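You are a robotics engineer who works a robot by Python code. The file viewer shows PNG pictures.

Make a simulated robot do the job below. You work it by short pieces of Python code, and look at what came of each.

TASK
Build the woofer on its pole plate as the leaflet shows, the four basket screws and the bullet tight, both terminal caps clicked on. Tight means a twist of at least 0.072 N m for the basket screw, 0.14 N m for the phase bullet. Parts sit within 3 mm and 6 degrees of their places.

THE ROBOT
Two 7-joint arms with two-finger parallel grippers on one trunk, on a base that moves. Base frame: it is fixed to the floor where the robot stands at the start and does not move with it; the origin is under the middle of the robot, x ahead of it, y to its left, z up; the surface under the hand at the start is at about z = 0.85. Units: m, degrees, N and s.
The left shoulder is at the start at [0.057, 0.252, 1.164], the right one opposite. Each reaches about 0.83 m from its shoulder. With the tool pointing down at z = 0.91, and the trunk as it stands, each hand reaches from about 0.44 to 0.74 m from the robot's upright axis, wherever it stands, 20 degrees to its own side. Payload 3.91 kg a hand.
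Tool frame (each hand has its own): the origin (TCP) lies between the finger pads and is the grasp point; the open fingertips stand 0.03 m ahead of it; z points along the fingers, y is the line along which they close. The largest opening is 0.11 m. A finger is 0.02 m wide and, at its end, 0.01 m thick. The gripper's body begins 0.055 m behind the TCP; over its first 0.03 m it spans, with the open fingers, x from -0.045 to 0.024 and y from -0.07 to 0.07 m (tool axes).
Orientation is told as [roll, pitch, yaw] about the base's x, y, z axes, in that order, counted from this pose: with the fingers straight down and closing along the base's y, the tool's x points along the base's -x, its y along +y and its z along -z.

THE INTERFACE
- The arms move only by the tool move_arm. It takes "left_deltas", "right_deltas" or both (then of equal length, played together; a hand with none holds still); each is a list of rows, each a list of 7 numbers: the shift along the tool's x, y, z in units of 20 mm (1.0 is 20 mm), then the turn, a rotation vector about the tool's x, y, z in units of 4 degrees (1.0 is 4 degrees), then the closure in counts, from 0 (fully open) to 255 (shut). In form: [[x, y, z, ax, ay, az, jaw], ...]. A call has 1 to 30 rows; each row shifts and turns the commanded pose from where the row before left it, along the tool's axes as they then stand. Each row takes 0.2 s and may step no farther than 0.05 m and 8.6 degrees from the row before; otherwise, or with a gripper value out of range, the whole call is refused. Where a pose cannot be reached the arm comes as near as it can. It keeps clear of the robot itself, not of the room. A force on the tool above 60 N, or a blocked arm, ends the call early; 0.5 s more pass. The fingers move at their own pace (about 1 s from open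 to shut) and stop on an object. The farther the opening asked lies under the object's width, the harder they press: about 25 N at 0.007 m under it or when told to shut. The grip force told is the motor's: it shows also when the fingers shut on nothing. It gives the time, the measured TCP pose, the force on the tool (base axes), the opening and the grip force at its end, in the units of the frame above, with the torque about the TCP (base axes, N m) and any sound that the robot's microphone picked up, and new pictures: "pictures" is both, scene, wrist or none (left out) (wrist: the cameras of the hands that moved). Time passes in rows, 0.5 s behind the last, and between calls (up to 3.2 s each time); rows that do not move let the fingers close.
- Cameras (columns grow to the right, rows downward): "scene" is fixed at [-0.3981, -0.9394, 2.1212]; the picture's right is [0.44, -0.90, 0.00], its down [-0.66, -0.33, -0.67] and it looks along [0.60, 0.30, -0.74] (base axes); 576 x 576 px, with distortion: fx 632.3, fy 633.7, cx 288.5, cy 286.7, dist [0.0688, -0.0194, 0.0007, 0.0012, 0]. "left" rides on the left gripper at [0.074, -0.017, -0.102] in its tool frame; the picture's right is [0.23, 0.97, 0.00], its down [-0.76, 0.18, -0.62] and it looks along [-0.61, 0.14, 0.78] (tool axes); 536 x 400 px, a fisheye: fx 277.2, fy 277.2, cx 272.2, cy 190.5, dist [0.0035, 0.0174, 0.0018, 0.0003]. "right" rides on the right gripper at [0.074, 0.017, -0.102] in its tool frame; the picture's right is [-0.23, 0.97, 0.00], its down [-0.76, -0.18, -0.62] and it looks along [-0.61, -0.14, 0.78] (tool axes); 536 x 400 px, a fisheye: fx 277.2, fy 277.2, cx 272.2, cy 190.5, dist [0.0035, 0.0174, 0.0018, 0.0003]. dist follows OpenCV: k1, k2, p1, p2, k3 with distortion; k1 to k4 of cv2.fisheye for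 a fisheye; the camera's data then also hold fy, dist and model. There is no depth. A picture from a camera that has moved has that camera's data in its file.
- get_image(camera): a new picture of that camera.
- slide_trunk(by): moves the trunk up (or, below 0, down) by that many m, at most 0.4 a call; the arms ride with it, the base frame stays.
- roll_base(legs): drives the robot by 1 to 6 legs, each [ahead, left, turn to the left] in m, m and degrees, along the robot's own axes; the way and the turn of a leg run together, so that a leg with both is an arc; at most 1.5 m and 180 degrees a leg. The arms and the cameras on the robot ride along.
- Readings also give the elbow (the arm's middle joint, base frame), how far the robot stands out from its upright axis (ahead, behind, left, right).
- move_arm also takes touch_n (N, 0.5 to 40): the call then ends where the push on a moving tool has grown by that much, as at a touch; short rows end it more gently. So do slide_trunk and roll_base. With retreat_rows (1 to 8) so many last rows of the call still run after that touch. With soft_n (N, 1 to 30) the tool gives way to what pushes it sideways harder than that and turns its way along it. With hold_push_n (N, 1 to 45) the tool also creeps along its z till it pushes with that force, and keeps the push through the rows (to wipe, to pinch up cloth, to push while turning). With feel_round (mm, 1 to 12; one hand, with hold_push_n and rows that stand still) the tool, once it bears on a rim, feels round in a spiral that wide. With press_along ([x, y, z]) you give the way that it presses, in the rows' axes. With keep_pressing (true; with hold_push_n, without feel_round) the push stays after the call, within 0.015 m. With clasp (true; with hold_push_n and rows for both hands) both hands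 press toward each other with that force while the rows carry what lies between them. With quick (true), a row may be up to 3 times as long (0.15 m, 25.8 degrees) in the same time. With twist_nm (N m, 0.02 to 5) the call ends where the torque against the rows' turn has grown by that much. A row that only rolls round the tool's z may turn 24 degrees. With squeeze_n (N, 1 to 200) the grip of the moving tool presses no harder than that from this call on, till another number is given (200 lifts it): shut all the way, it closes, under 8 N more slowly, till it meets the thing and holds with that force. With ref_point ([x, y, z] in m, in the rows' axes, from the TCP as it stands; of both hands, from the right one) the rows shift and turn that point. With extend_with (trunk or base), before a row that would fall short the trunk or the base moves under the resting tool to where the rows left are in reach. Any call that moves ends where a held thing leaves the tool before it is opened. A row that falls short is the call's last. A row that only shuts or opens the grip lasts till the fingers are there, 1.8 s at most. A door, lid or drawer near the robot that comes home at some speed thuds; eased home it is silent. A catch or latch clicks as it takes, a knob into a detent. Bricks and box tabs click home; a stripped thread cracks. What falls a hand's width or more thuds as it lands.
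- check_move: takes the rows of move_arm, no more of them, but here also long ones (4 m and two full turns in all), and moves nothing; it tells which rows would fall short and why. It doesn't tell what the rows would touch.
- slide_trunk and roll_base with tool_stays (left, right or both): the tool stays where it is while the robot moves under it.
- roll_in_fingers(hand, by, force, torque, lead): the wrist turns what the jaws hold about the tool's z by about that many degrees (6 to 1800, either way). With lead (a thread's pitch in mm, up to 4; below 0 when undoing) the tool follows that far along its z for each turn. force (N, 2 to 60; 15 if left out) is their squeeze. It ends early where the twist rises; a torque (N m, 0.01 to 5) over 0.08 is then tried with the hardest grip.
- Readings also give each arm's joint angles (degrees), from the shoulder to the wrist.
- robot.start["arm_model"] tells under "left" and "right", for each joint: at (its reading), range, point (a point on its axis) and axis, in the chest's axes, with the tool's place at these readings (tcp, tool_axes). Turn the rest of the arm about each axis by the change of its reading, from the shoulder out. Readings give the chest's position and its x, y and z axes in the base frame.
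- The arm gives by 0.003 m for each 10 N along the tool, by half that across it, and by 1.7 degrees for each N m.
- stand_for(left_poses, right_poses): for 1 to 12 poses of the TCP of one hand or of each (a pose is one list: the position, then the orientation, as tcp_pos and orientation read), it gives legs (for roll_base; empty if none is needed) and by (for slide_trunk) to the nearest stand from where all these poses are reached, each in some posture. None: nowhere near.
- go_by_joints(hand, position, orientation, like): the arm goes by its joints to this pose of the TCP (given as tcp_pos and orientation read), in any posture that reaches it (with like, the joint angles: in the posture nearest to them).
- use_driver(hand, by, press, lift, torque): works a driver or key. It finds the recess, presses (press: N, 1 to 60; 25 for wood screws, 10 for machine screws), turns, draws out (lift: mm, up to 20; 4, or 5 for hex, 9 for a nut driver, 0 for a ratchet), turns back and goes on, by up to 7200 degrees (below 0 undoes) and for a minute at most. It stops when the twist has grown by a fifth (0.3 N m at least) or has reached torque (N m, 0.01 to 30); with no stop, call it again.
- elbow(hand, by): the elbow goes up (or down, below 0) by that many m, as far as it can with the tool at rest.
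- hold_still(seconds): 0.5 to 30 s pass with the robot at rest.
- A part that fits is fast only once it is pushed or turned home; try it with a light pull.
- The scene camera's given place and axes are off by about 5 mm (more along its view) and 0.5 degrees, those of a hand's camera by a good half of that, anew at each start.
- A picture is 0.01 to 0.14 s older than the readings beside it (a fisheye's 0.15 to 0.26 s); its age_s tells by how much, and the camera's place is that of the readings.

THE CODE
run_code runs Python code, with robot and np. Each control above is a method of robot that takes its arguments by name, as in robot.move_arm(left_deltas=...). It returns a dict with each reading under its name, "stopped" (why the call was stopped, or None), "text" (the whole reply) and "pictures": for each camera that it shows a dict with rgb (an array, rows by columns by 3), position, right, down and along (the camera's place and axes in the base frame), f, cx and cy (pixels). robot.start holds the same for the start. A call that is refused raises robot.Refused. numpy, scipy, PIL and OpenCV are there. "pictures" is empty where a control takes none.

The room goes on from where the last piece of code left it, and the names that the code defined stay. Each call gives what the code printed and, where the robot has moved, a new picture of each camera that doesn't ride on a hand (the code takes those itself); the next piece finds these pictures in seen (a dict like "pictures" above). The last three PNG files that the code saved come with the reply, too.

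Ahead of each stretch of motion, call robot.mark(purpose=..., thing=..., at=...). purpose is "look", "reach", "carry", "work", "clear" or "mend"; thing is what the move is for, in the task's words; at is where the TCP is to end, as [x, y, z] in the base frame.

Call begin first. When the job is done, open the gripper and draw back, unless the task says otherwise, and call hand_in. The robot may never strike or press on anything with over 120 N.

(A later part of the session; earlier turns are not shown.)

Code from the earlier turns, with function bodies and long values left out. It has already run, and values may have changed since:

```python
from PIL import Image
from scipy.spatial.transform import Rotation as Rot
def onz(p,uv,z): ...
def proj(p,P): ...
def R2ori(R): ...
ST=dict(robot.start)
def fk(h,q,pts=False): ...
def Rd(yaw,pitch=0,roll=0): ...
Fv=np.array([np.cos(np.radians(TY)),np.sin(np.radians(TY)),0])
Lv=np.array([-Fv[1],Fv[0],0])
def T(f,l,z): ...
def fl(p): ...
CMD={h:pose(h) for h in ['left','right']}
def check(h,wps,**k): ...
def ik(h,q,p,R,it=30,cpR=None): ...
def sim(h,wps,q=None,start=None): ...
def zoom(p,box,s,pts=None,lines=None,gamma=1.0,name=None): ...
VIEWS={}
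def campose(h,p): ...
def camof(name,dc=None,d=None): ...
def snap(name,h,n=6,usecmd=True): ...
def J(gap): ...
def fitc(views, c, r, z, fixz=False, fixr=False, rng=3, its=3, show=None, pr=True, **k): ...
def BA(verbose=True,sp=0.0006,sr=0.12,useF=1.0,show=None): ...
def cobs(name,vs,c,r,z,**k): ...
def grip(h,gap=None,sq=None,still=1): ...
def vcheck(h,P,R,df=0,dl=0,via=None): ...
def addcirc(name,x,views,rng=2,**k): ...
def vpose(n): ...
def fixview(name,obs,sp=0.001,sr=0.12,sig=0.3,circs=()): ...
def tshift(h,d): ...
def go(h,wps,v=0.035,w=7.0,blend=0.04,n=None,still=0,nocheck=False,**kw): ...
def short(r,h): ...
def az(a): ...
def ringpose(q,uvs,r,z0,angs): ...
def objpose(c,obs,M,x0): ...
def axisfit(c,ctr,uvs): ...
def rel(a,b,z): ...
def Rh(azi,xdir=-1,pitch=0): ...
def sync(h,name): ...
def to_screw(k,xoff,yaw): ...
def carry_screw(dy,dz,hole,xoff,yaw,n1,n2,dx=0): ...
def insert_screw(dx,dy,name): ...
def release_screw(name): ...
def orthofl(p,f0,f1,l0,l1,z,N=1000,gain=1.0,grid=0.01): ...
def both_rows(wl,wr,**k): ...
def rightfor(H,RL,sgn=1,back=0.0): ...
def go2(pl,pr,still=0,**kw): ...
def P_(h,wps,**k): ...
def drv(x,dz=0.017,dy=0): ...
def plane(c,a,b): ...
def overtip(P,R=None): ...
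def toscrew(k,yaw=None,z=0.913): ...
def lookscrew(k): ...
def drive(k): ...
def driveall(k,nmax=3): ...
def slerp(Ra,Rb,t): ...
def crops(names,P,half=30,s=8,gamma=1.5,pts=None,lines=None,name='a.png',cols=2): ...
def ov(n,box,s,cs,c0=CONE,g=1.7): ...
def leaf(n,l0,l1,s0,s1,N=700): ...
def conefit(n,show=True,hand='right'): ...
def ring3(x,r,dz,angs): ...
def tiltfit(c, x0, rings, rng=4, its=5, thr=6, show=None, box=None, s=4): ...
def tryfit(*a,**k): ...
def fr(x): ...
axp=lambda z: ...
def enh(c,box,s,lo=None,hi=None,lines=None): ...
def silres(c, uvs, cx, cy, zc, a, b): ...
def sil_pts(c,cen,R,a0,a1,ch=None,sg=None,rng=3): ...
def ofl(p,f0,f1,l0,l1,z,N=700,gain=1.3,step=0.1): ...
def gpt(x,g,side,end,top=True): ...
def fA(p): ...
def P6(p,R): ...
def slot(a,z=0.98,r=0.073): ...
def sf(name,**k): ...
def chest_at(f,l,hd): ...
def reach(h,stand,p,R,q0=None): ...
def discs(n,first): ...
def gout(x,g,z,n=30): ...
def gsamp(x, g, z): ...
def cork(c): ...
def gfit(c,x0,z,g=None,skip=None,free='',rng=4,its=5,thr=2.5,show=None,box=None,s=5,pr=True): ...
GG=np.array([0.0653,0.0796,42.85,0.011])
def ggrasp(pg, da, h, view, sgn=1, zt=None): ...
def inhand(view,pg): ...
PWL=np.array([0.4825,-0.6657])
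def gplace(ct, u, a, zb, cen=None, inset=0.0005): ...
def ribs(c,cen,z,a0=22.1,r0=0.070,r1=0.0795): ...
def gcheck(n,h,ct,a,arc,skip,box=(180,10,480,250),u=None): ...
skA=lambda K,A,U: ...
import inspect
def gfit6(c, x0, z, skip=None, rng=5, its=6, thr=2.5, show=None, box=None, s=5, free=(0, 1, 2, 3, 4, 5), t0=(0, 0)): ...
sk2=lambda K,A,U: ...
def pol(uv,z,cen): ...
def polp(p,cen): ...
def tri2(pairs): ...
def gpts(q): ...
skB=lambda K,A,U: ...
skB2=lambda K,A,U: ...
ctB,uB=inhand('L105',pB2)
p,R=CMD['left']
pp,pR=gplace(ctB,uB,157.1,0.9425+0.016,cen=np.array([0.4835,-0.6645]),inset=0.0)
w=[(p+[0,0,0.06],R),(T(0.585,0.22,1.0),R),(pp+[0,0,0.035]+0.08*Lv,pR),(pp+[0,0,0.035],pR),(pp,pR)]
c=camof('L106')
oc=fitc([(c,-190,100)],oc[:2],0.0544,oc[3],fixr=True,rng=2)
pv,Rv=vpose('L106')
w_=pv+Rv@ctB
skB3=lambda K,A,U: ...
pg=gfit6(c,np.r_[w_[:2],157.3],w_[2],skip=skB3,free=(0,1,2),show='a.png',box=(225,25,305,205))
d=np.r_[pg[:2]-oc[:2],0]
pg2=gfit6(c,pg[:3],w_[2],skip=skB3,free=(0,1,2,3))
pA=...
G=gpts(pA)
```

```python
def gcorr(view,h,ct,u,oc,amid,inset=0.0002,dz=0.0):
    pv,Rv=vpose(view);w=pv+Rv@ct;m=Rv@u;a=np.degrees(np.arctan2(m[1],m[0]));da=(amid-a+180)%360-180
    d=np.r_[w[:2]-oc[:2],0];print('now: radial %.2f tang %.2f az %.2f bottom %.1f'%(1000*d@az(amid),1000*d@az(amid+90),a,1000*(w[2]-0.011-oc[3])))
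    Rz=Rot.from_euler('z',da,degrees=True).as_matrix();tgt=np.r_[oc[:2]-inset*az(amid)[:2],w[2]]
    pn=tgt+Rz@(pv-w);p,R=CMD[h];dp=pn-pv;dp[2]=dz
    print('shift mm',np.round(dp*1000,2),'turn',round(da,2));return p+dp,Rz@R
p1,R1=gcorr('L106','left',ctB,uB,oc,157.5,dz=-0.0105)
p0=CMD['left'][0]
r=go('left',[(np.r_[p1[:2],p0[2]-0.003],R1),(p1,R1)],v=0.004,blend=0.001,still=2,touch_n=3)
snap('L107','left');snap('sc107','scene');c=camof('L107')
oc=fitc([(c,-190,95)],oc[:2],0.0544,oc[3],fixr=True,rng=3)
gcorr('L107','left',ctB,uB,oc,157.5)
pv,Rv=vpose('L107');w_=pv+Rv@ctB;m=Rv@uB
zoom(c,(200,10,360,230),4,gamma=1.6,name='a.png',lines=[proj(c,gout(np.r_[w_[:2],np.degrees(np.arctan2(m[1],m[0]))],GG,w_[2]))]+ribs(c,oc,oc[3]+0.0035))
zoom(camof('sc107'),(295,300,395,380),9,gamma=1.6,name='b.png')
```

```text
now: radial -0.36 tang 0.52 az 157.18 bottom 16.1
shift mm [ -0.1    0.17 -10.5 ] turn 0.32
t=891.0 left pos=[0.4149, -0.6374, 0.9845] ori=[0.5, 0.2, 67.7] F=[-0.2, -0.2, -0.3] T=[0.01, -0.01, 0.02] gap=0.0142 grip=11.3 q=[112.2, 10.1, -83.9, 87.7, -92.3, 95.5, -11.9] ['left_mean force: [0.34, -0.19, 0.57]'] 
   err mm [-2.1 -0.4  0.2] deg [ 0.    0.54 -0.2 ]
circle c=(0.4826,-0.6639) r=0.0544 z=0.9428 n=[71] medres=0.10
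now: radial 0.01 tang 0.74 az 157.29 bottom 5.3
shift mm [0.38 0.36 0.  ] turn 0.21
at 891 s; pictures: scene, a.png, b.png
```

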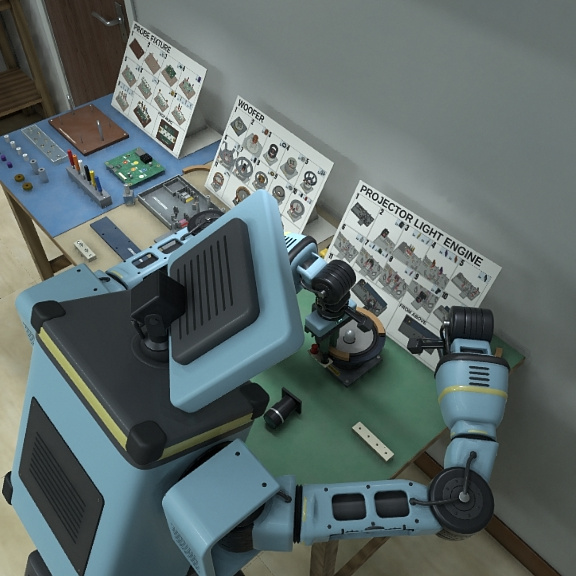

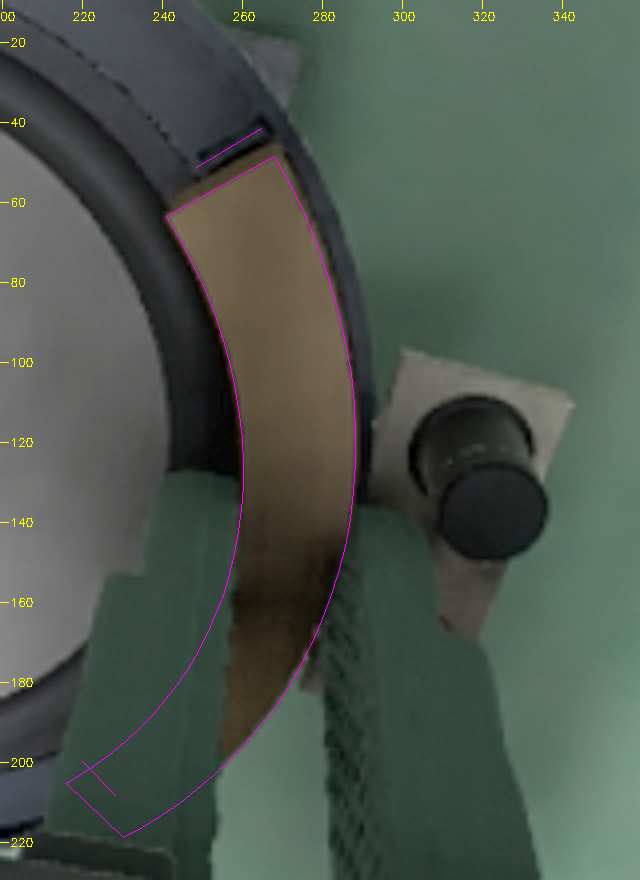

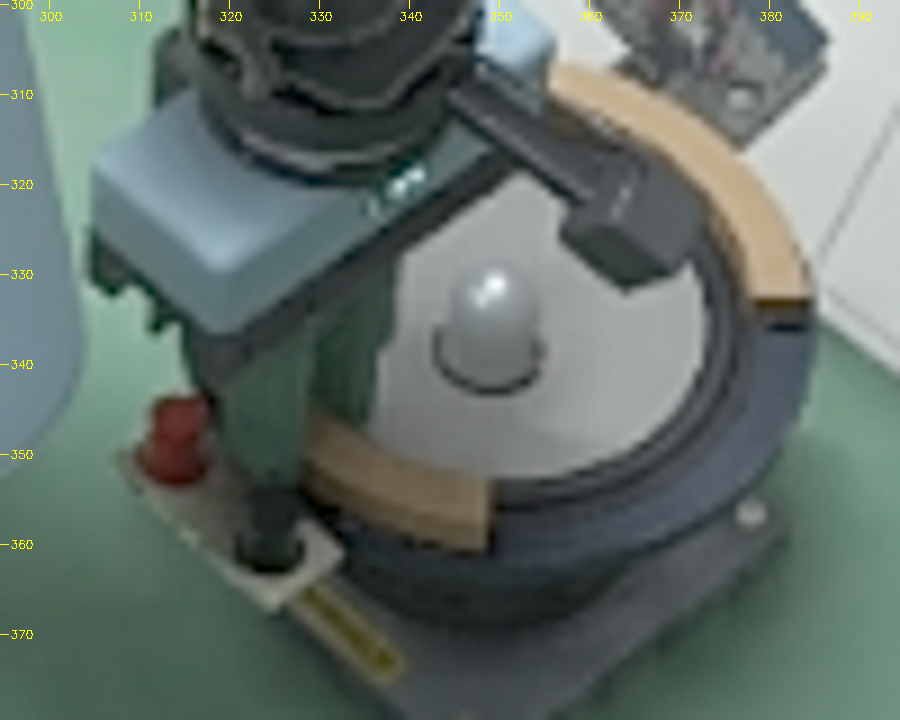

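```python
p1,R1=gcorr('L107','left',ctB,uB,oc,157.5,inset=0.0001,dz=-0.001)
r=go('left',[(p1,R1),(p1-[0,0,0.0065],R1)],v=0.0015,blend=0.0003,touch_n=3)
if r['stopped']: CMD['left']=(np.r_[p1[:2],CMD['left'][0][2]],R1)
snap('L108','left');snap('sc108','scene');c=camof('L108')
oc=fitc([(c,-190,95)],oc[:2],0.0544,oc[3],fixr=True,rng=3)
gcorr('L108','left',ctB,uB,oc,157.5)
pv,Rv=vpose('L108');w_=pv+Rv@ctB;m=Rv@uB
zoom(c,(200,10,360,230),4,gamma=1.6,name='a.png',lines=[proj(c,gout(np.r_[w_[:2],np.degrees(np.arctan2(m[1],m[0]))],GG,w_[2]))]+ribs(c,oc,oc[3]+0.0035))
zoom(camof('sc108'),(295,300,395,380),9,gamma=1.6,name='b.png')
```

```text
now: radial 0.01 tang 0.74 az 157.29 bottom 5.3
shift mm [ 0.29  0.4  -1.  ] turn 0.21
t=892.9 left pos=[0.4149, -0.6373, 0.9798] ori=[0.1, -0.2, 68.3] F=[-0.5, 0.4, 0.6] T=[-0.02, 0.03, -0.04] gap=0.0142 grip=11.3 q=[111.9, 10.0, -84.3, 87.9, -92.9, 95.3, -11.2] ["stopped in row 7 (left hand): the force on the tool changed by as much as was asked; the commanded pose now lies on the row's line, as far along as the tool got"] 
   err mm [-2.4 -0.7  3. ] deg [0.22 0.02 0.19]
circle c=(0.4826,-0.6642) r=0.0544 z=0.9428 n=[71] medres=0.07
now: radial 0.19 tang -0.04 az 157.65 bottom 1.2
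shift mm [ 0.42 -0.01  0.  ] turn -0.15
at 893 s; pictures: scene, a.png, b.png
```

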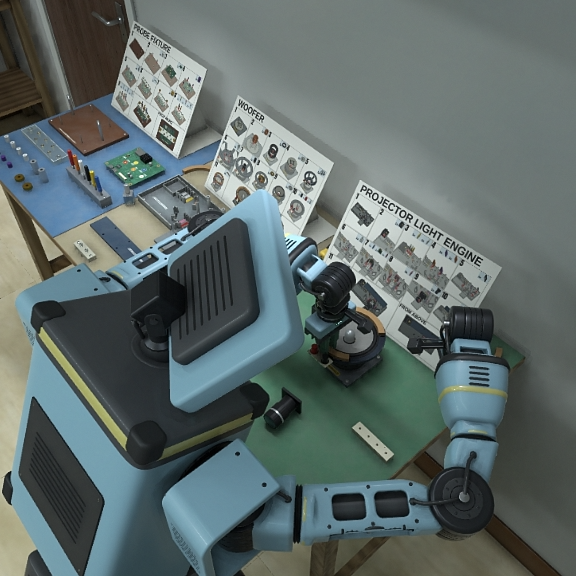

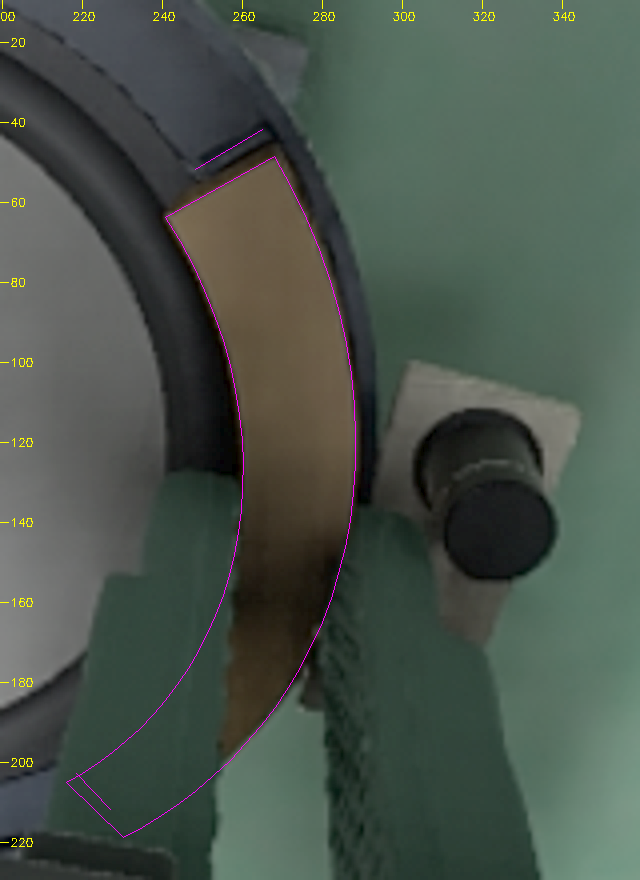

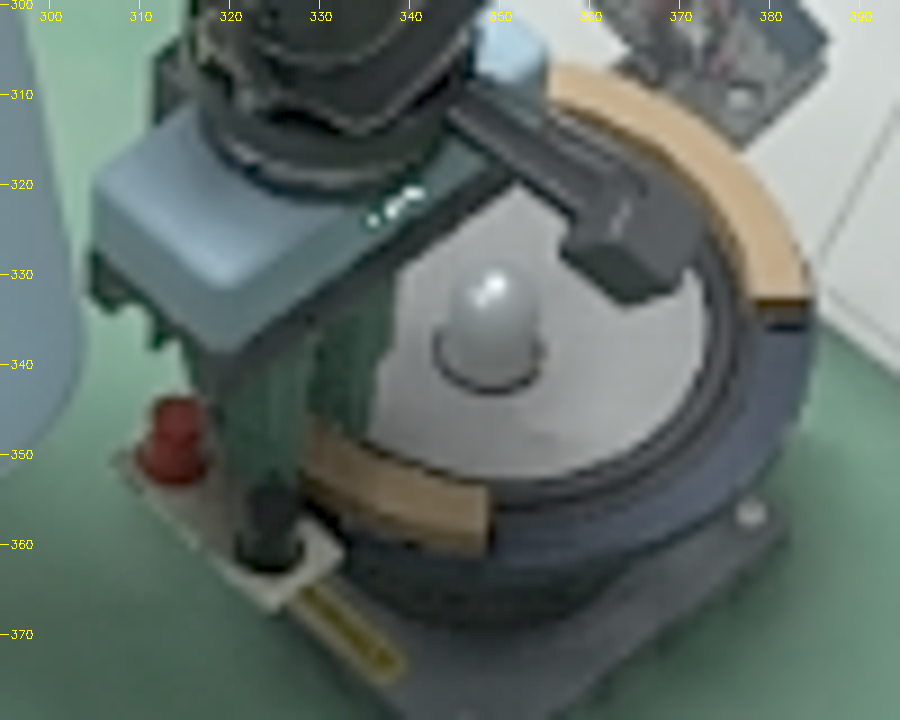

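```python
p,R=CMD['left'];park=T(0.56,-0.065,1.06)
robot.mark(purpose='clear',thing='gasket segment',at=[float(x) for x in park])
grip('left',0.0187,still=1)
snap('L109','left');c=camof('L109')
zoom(c,(200,10,360,230),4,gamma=1.6,name='a.png',lines=[proj(c,gout(np.r_[w_[:2],np.degrees(np.arctan2(m[1],m[0]))],GG,w_[2]))])
w=[(p+[0,0,0.05],R,J(0.0187)),(park,Rd(100),J(0.028))]
sim('left',w);check('left',w,v=0.035)
```

```text
t=893.6 left pos=[0.4148, -0.6373, 0.9798] ori=[0.1, -0.2, 68.2] F=[-0.7, -0.7, 0.6] T=[0.0, -0.03, -0.02] gap=0.0185 grip=0.0 q=[111.9, 10.0, -84.3, 87.9, -92.9, 95.3, -11.2] ['left_mean force: [0.09, 0.12, 0.07]'] 
   [116.  10. -81.  87. -89.  99. -12.] 0.0001
   [115.  70. -74. 118. -82. 105.  -8.] 0.0001
left 14 every row is in reach
at 894 s; pictures: scene, a.png
```

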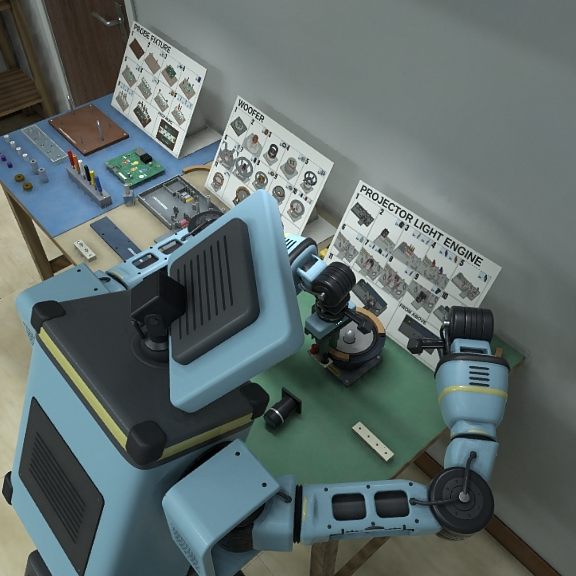

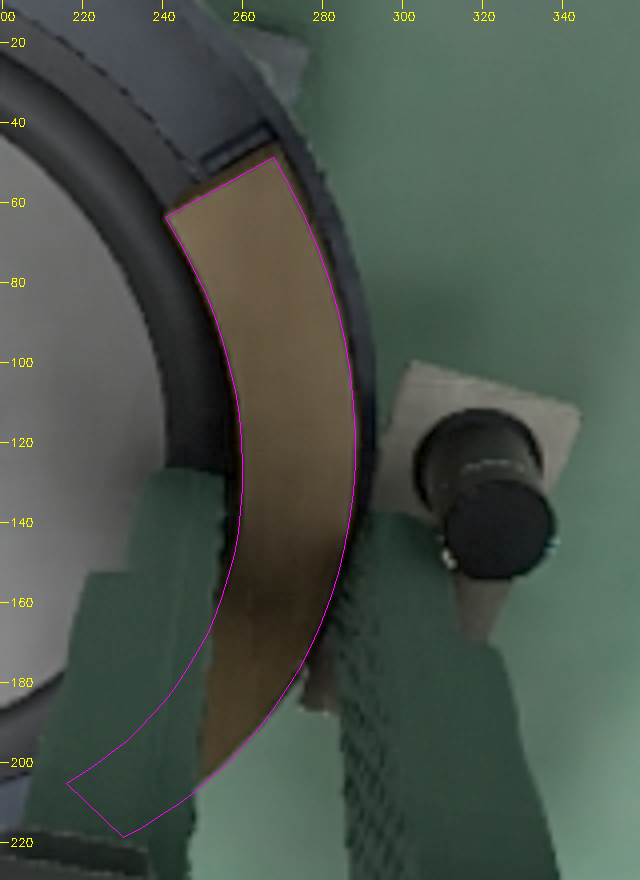

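```python
go('left',w,v=0.035,still=1)
snap('R110','right');snap('sc110','scene');c=camof('R110')
zoom(c,(0,0,536,400),2,gamma=1.3,name='a.png')
zoom(camof('sc110'),(295,290,395,380),9,gamma=1.5,name='b.png')
zoom(camof('sc110'),(420,240,560,400),6,gamma=1.3,name='c.png')
print(ST['right_joint angles'],fl(CMD['right'][0]),CMD['right'][0],R2ori(CMD['right'][1]),ST['robot x, y, heading'],ST.get('trunk travel'))
print(ST['text'])
```

```text
t=896.9 left pos=[0.4884, -0.2773, 1.061] ori=[0.3, 0.1, 99.8] F=[0.2, -0.4, -0.4] T=[-0.02, 0.03, -0.03] gap=0.0272 grip=0.1 q=[114.6, 70.0, -72.4, 118.4, -81.3, 105.3, -7.7]  
   err mm [-3.1 -1.2  1. ] deg [-0.15  0.28 -0.2 ]
[114.4, 44.2, -76.4, 87.1, -90.9, 103.3, -100.2] [ 0.7 -0.7] [ 0.3756 -0.9159  1.04  ] [  0.   0. -60.] [-0.0292, -0.4384, -23.0] None
t: 896.9
left_tcp_pos: [0.4884, -0.2773, 1.061]
left_orientation: [0.3, 0.1, 99.8]
left_force: [0.2, -0.4, -0.4]
left_ft_torque: [-0.02, 0.03, -0.03]
left_finger_gap: 0.0272
left_grip_force: 0.1
left_joint angles: [114.6, 70.0, -72.4, 118.4, -81.3, 105.3, -7.7]
left_elbow: [0.375, -0.0052, 1.1662]
right_tcp_pos: [0.3763, -0.9145, 1.0421]
right_orientation: [-0.1, 0.1, -60.0]
right_force: [-0.1, 0.1, -1.6]
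right_ft_torque: [-0.04, 0.02, 0.01]
right_finger_gap: 0.0278
right_grip_force: 0.2
right_joint angles: [114.4, 44.2, -76.4, 87.1, -90.9, 103.3, -100.2]
right_elbow: [0.0846, -0.9877, 1.1603]
left joints allow a turn about the tool's z of: [160.0, -180.0]
trunk travel left (down, up): [-0.42, 0.095]
robot x, y, heading: [-0.0292, -0.4384, -23.0]
stands out: [0.611, 0.283, 0.627, 0.538]
chest position: [0.0098, -0.4538, 1.1653]
chest axes: [[0.8358, -0.3535, -0.4201], [0.3896, 0.921, 0.0001], [0.3868, -0.1638, 0.9075]]
at 897 s; pictures: scene, a.png, b.png, c.png
```

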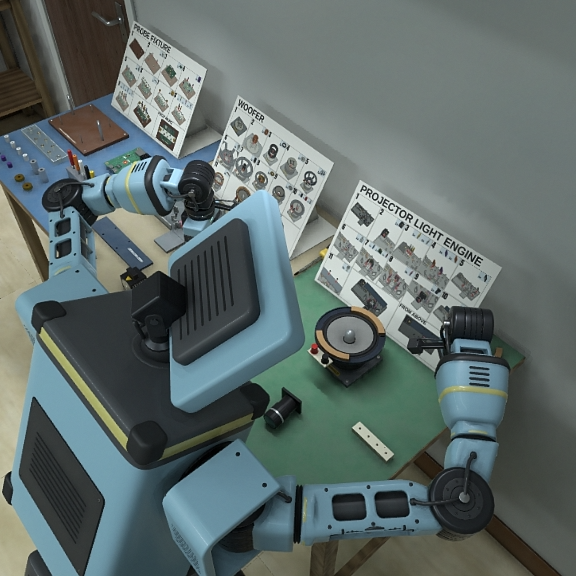

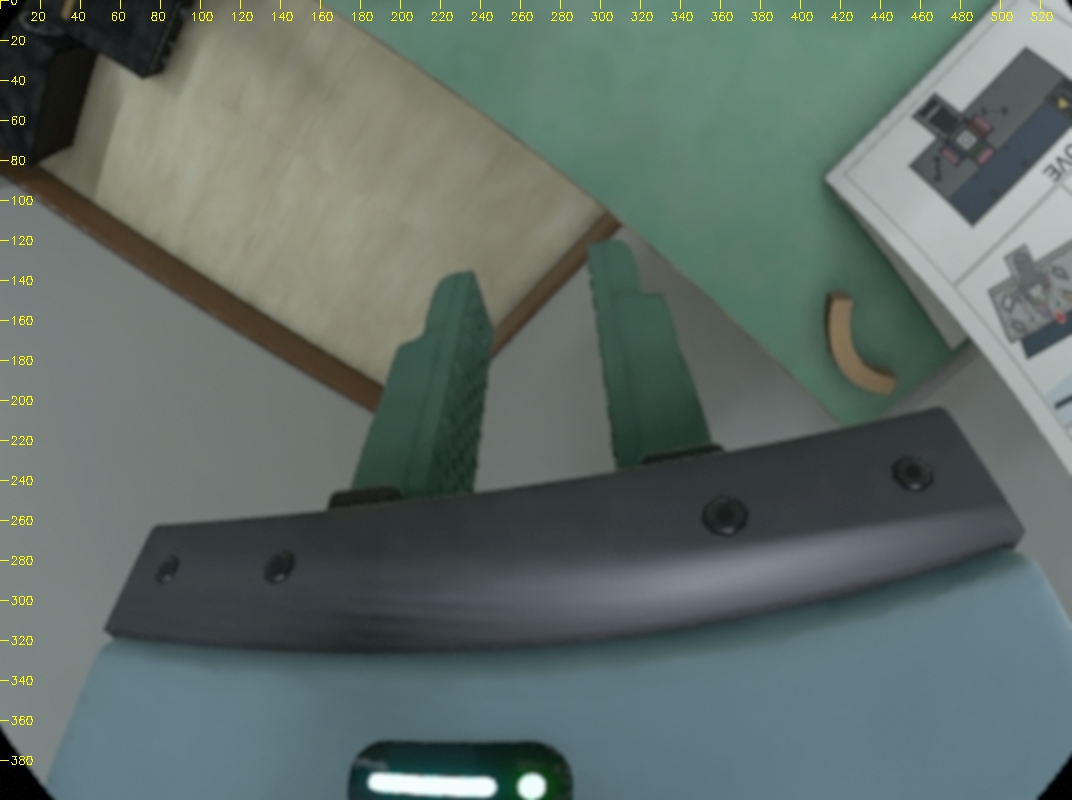

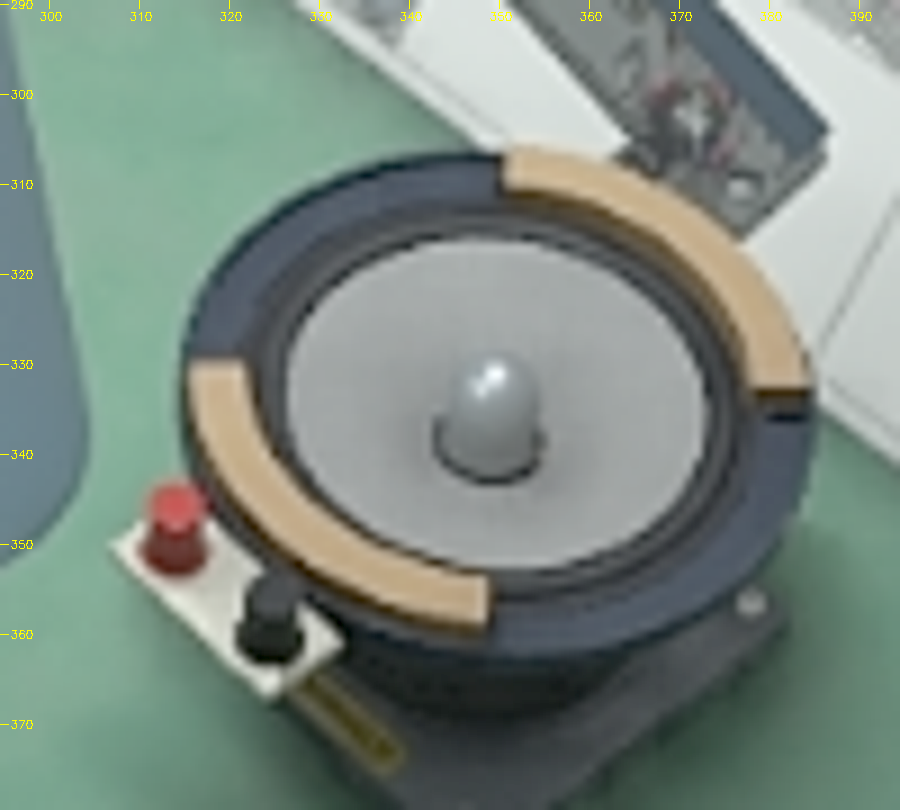

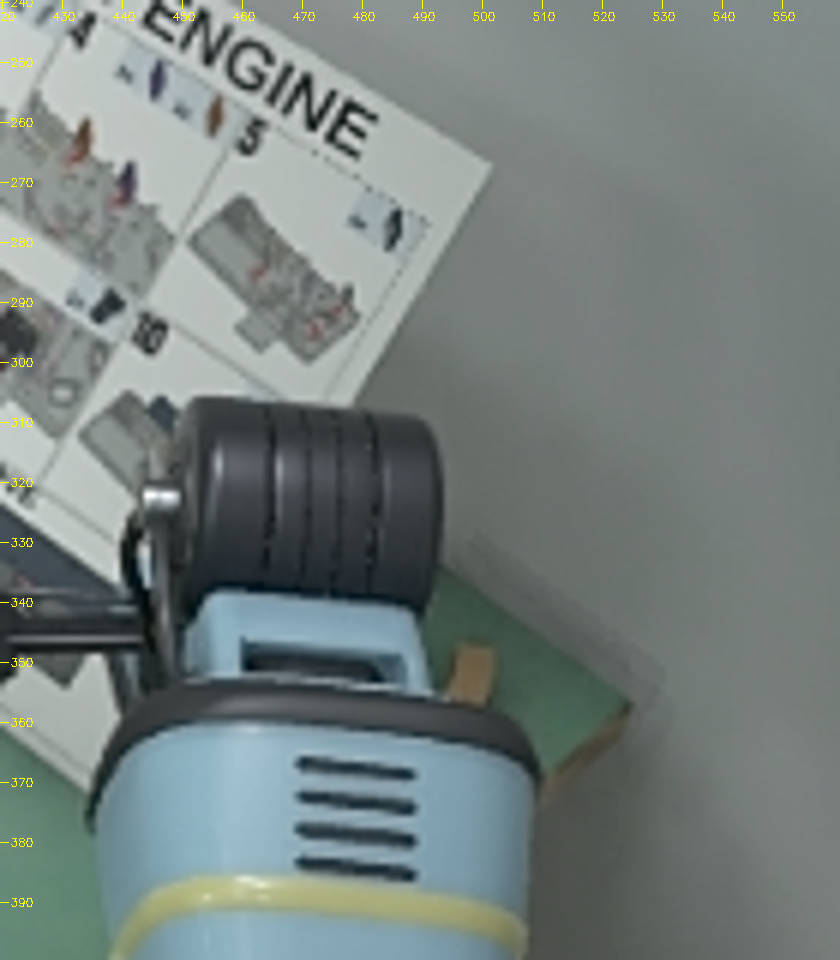

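```python
c=camof('R110');s=camof('sc110')
zoom(c,(390,60,536,240),6,gamma=1.5,name='a.png')
Image.fromarray(np.hstack([zoom(s,(270,150,370,290),5,gamma=1.3),zoom(s,(160,50,260,190),5,gamma=1.3)])).save('b.png')
mC=onz(c,np.array([422.,178.]),0.8605);print(fl(mC))
x0=np.r_[T(0.946,-0.595,0)[:2],-108]
pC=gfit(c,x0,0.8605,rng=5,its=6,show='c.png',box=(400,135,460,205),s=12)
print(fl(np.r_[pC[:2],0]),fl(np.r_[pC[:2],0]+0.0724*az(pC[2])))
for nm,uv in [('leaf corner',(412.5,89.5)),('foot back',(476.5,173.5)),('wall base1',(440,207)),('wall base 2',(474,180)),('table edge',(420,211)),('table edge2',(312,115))]:
    print(nm,fl(onz(c,np.array(uv,float),0.8495)))
```

```text
[ 0.9409 -0.6676]
gasket [   0.6502   -0.9174 -117.9263    0.8605    0.0653    0.0796   42.85  ] n 100 ends 20 medres 0.30
[ 0.9538 -0.5955] [ 0.9472 -0.6676]
leaf corner [ 0.8325 -0.6052]
foot back [ 1.0229 -0.5961]
wall base1 [ 1.0318 -0.6759]
wall base 2 [ 1.0317 -0.605 ]
table edge [ 1.0087 -0.7047]
table edge2 [ 0.7686 -0.7095]
at 897 s; pictures: a.png, b.png, c.png
```

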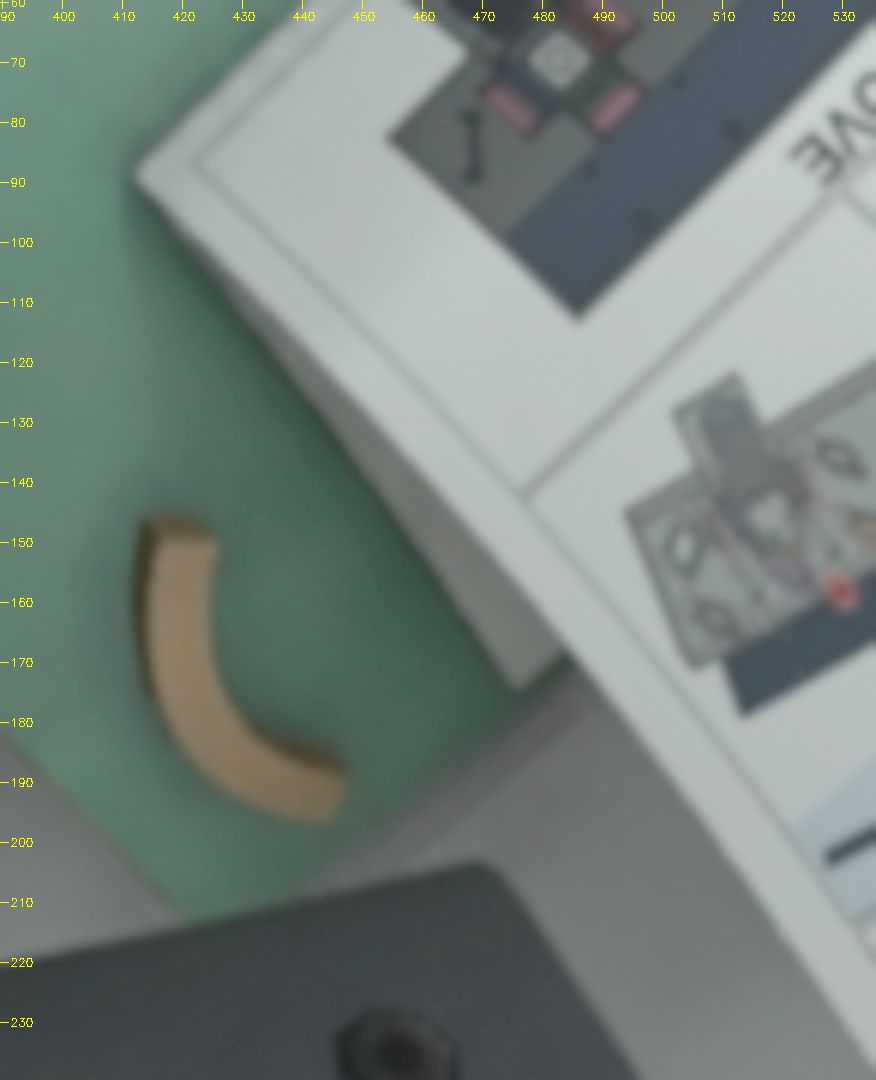

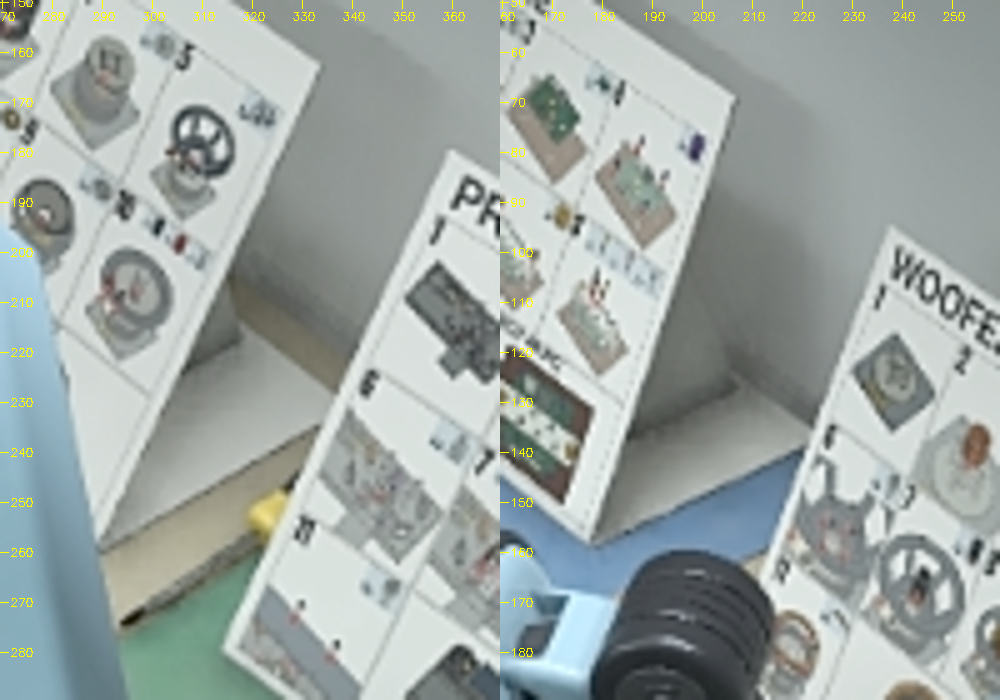

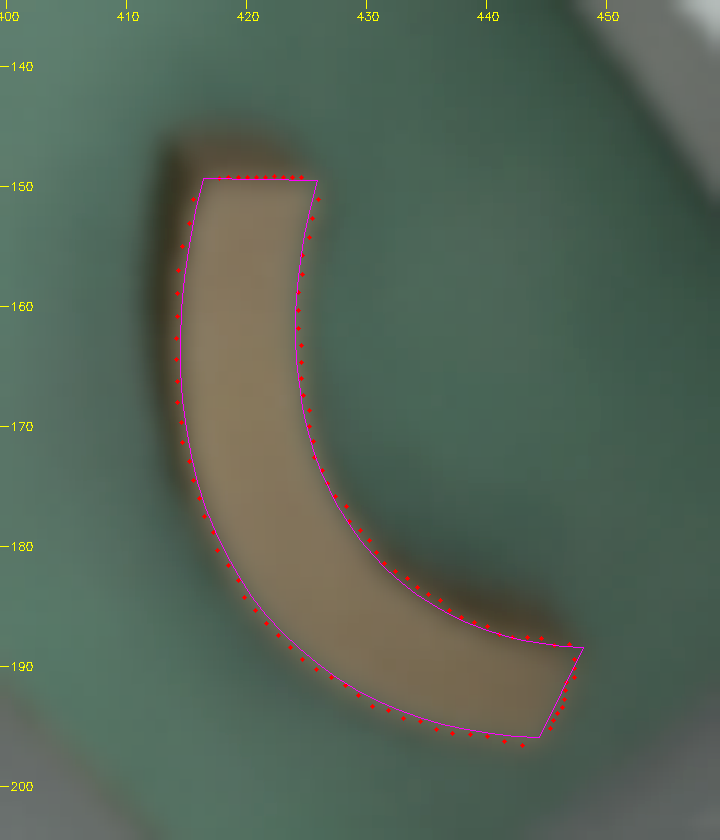

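```python
am=robot.start['arm_model']['right']
print(type(am), am if isinstance(am,dict) and len(str(am))<2500 else str(am)[:2500])
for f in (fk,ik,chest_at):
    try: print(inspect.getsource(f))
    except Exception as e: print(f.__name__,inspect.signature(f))
def boxl(p,R,x,y,z):
    C=np.array([[a,b,c_] for a in x for b in y for c_ in z])@R.T+p
    return [C[[i,j]] for i in range(8) for j in range(i+1,8) if bin(i^j).count('1')==1]
def handlines(p,R,h):
    sy=-0.017 if h=='left' else 0.017
    L=boxl(p,R,(-0.045,0.024),(-0.07,0.07),(-0.055,-0.085))+boxl(p,R,(0.06,0.09),(sy-0.015,sy+0.015),(-0.10,-0.13))
    for z in(-0.11,-0.15,-0.2):
        a=np.linspace(0,2*np.pi,25);L.append(np.c_[0.04*np.cos(a),0.04*np.sin(a),np.full(25,z)]@R.T+p)
    return L
s=camof('sc107');pv,Rv=vpose('L107')
zoom(s,(280,230,400,380),6,gamma=1.6,name='a.png',lines=[proj(s,L) for L in handlines(pv,Rv,'left')])
s=camof('sc103');pv,Rv=vpose('L103')
zoom(s,(320,210,440,360),6,gamma=1.6,name='b.png',lines=[proj(s,L) for L in handlines(pv,Rv,'left')])
```

```text
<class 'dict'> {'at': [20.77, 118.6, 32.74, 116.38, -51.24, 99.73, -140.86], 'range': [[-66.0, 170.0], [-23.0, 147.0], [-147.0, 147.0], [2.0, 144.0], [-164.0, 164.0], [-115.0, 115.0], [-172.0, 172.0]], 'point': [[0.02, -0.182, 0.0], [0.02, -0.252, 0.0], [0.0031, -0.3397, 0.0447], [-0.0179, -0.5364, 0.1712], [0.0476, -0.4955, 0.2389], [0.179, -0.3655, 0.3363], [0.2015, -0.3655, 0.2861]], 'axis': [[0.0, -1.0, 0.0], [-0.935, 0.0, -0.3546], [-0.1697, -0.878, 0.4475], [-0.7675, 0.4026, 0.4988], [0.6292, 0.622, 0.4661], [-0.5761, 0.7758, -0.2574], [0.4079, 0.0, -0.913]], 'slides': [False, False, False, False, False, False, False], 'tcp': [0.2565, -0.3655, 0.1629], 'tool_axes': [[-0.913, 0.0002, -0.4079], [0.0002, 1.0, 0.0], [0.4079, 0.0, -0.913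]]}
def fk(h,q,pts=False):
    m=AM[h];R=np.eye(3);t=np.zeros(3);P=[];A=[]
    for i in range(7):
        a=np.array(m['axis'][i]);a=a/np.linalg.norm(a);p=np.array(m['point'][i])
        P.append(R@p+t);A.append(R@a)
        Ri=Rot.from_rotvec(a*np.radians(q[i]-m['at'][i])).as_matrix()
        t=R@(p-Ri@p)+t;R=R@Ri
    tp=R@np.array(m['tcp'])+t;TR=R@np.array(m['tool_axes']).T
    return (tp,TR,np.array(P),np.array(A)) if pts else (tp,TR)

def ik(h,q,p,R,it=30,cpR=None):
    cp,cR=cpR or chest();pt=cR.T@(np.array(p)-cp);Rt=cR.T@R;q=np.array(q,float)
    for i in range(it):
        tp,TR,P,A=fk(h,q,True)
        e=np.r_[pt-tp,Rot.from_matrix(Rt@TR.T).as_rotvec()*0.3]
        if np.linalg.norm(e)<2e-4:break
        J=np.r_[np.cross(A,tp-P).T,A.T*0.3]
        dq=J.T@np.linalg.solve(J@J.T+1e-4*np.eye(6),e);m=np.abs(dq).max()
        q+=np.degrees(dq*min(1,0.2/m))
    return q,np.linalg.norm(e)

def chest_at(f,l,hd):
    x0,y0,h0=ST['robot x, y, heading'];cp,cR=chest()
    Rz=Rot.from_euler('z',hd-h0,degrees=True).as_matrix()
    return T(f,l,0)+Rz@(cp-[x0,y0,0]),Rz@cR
at 897 s; pictures: a.png, b.png
```

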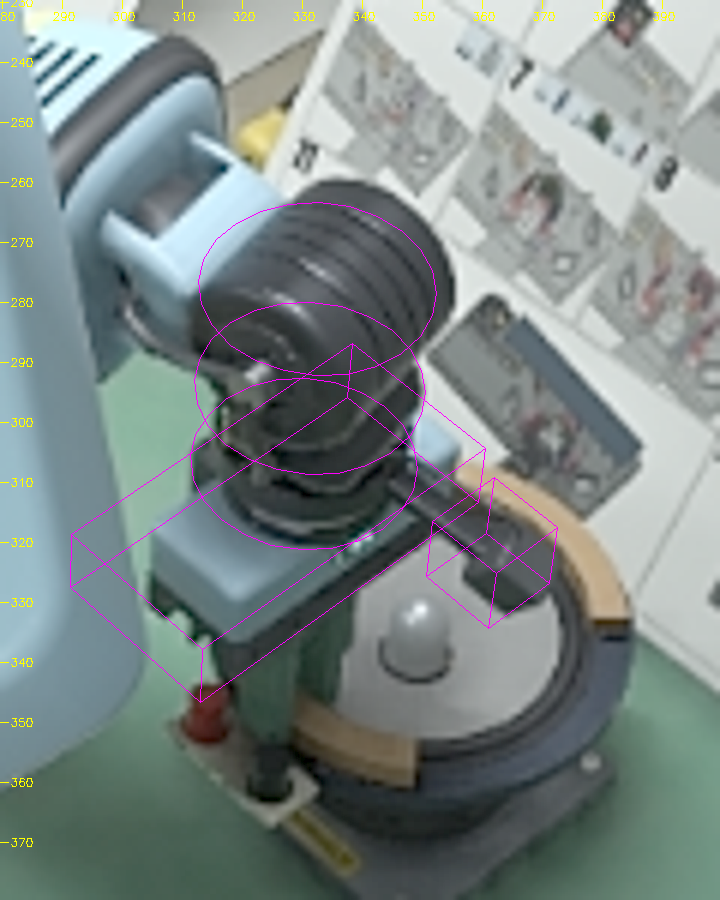

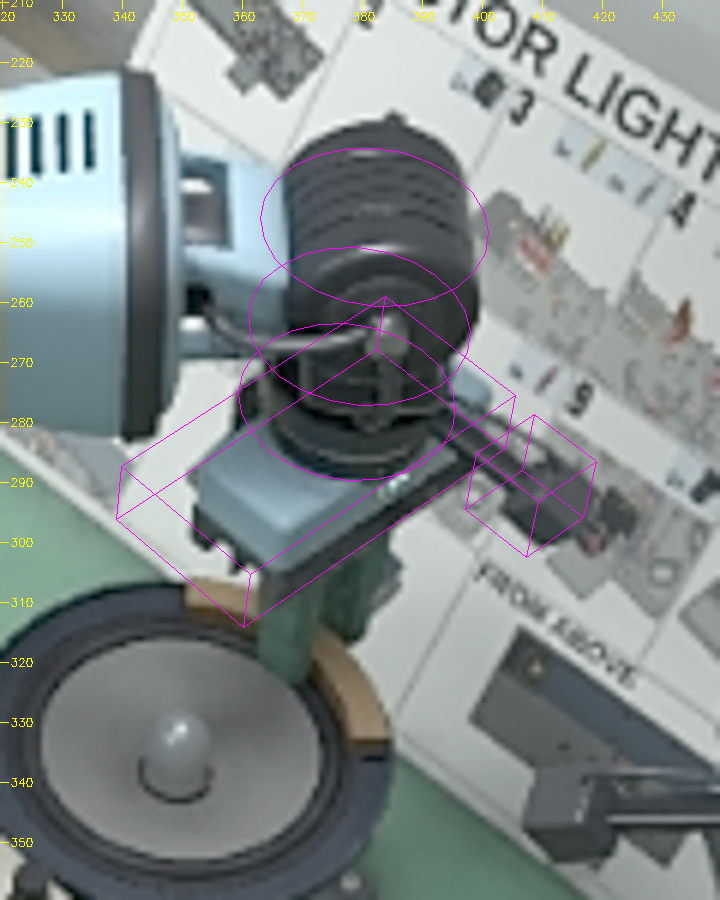

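```python
s=camof('sc110');c=camof('R110')
zoom(s,(180,400,480,576),3,gamma=1.5,name='a.png')
zoom(c,(0,0,160,110),6,gamma=2.0,name='b.png')
print(robot.start.get('stands out'),robot.start['text'][:1500] if 'text' in robot.start else '')
pCm=np.r_[pC[:2]+0.0721*az(pC[2])[:2],0.886]
for st in [(0.24,-0.40,-10),(0.24,-0.38,-10),(0.26,-0.36,-12),(0.25,-0.33,-15),(0.27,-0.30,-15),(0.28,-0.3,-23),(0.22,-0.40,-5)]:
    print(st,reach('right',st,pCm,Rd(-28)),reach('right',st,T(0.702,-0.50,0.98),Rd(-23)))
```

```text
[0.446, 0.28, 0.315, 0.617] t: 0.0
left_tcp_pos: [0.3609, -0.0599, 1.1392]
left_orientation: [0.0, 0.1, 0.0]
left_force: [-0.1, -0.1, 1.2]
left_ft_torque: [0.0, 0.02, 0.03]
left_finger_gap: 0.1102
left_grip_force: 0.1
left_joint angles: [129.0, 2.9, -76.2, 98.0, -72.9, 101.8, -81.2]
left_elbow: [0.3781, 0.2396, 1.256]
right_tcp_pos: [0.3385, -0.365, 1.2155]
right_orientation: [-0.1, 0.0, 0.0]
right_force: [-0.1, 0.8, 0.1]
right_ft_torque: [0.01, -0.02, 0.01]
right_finger_gap: 0.11
right_grip_force: 0.0
right_joint angles: [20.8, 118.6, 32.7, 116.4, -51.2, 99.7, -140.9]
right_elbow: [0.0897, -0.5365, 1.3401]
trunk travel left (down, up): [-0.425, 0.089]
robot x, y, heading: [0.0013, 0.0029, 0.1]
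stands out: [0.446, 0.28, 0.315, 0.617]
chest position: [0.038, -0.0003, 1.1716]
chest axes: [[0.913, 0.0, -0.4079], [0.0, 1.0, 0.0], [0.4079, 0.0, 0.913]]
(0.24, -0.4, -10) ([106, 41, -89, 53, -93, 83, -150], 0.0) ([113, 49, -86, 120, -89, 93, -95], 0.0)
(0.24, -0.38, -10) ([106, 43, -88, 52, -92, 82, -153], 0.0) ([113, 52, -86, 122, -89, 93, -98], 0.0)
(0.26, -0.36, -12) ([106, 45, -89, 57, -93, 82, -152], 0.0) ([113, 54, -86, 125, -89, 93, -98], 0.0)
(0.25, -0.33, -15) ([106, 38, -88, 43, -92, 83, -161], 0.0) ([113, 54, -86, 122, -89, 93, -104], 0.0)
(0.27, -0.3, -15) ([106, 44, -88, 51, -92, 82, -160], 0.0) ([113, 60, -85, 127, -89, 93, -106], 0.0)
(0.28, -0.3, -23) ([107, 29, -89, 38, -92, 83, -166], 0.0) ([113, 49, -86, 121, -89, 93, -107], 0.0)
(0.22, -0.4, -5) ([106, 47, -88, 52, -92, 82, -152], 0.0) ([113, 56, -86, 121, -89, 93, -97], 0.0)
at 897 s; pictures: a.png, b.png
```

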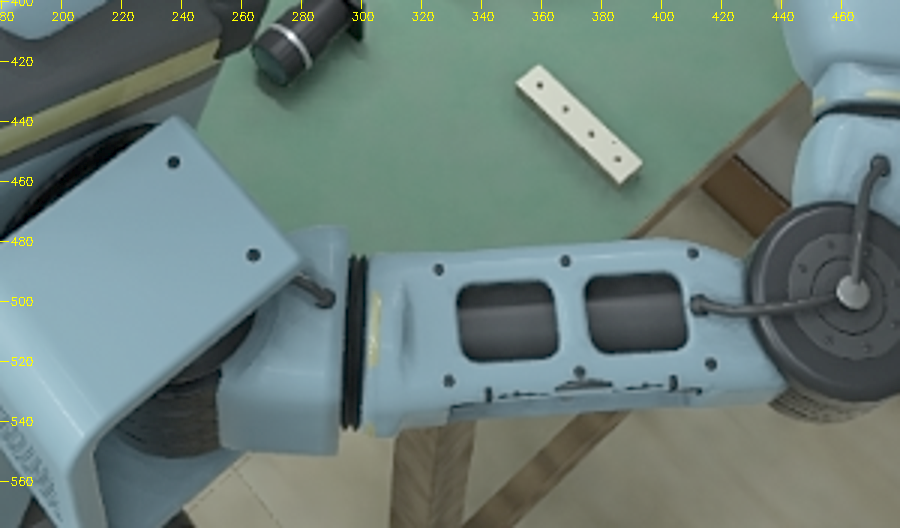

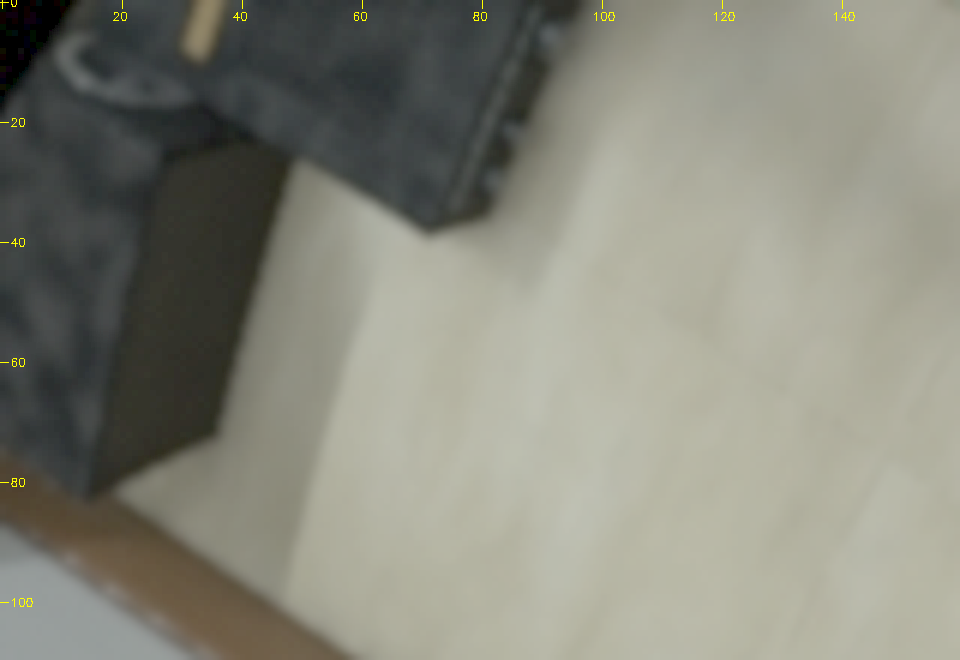

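```python
s=camof('sc110')
def onf(cam,uv,f):
    o=np.array(cam['position']);d=onz(cam,np.array(uv,float),0.5)-o;t=(f-o@Fv)/(d@Fv);q=o+t*d;return np.round(np.r_[fl(q),q[2]],3)
def onl(cam,uv,l):
    o=np.array(cam['position']);d=onz(cam,np.array(uv,float),0.5)-o;t=(l-o@Lv)/(d@Lv);q=o+t*d;return np.round(np.r_[fl(q),q[2]],3)
for f in(0.355,0.37,0.385): print(f,[onf(s,uv,f) for uv in[(311,545),(310,574),(324,545),(324,574)]])
snap('L110','left');zoom(camof('L110'),(0,0,536,400),2,gamma=1.5,name='a.png')
for st in [(0.26,-0.33,-10),(0.25,-0.33,-8),(0.24,-0.33,-5),(0.24,-0.34,-8)]:
    print(st,reach('right',st,pCm,Rd(-28)),reach('right',st,T(0.702,-0.50,0.98),Rd(-23)),reach('right',st,T(0.70,-0.70,1.04),Rd(-60)))
print([k for k in VIEWS if k.startswith('sc')][:12])
```

```text
0.355 [array([ 0.355, -0.682,  0.767]), array([ 0.355, -0.685,  0.601]), array([ 0.355, -0.717,  0.84 ]), array([ 0.355, -0.726,  0.696])]
0.37 [array([ 0.37 , -0.668,  0.712]), array([ 0.37 , -0.671,  0.539]), array([ 0.37 , -0.705,  0.787]), array([ 0.37 , -0.713,  0.637])]
0.385 [array([ 0.385, -0.653,  0.656]), array([ 0.385, -0.657,  0.476]), array([ 0.385, -0.692,  0.734]), array([ 0.385, -0.701,  0.578])]
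(0.26, -0.33, -10) ([106, 51, -89, 58, -92, 82, -155], 0.0) ([113, 62, -85, 128, -89, 93, -101], 0.0) ([119, 93, -80, 122, -83, 102, -99], 0.0)
(0.25, -0.33, -8) ([105, 53, -89, 57, -92, 82, -156], 0.0) ([113, 65, -85, 128, -89, 93, -102], 0.0) ([119, 95, -80, 122, -83, 102, -100], 0.0)
(0.24, -0.33, -5) ([105, 56, -88, 57, -91, 81, -156], 0.0) ([113, 69, -85, 129, -89, 93, -103], 0.0) ([119, 99, -80, 121, -83, 102, -102], 0.0)
(0.24, -0.34, -8) ([106, 50, -88, 53, -92, 82, -156], 0.0) ([113, 63, -85, 126, -89, 93, -102], 0.0) ([119, 92, -80, 121, -83, 102, -99], 0.0)
['sc0', 'sc1', 'sc2', 'sc3', 'sc4', 'sc5', 'sc6', 'sc7', 'sc8', 'sc9', 'scx38', 'scx39']
at 897 s; pictures: a.png
```

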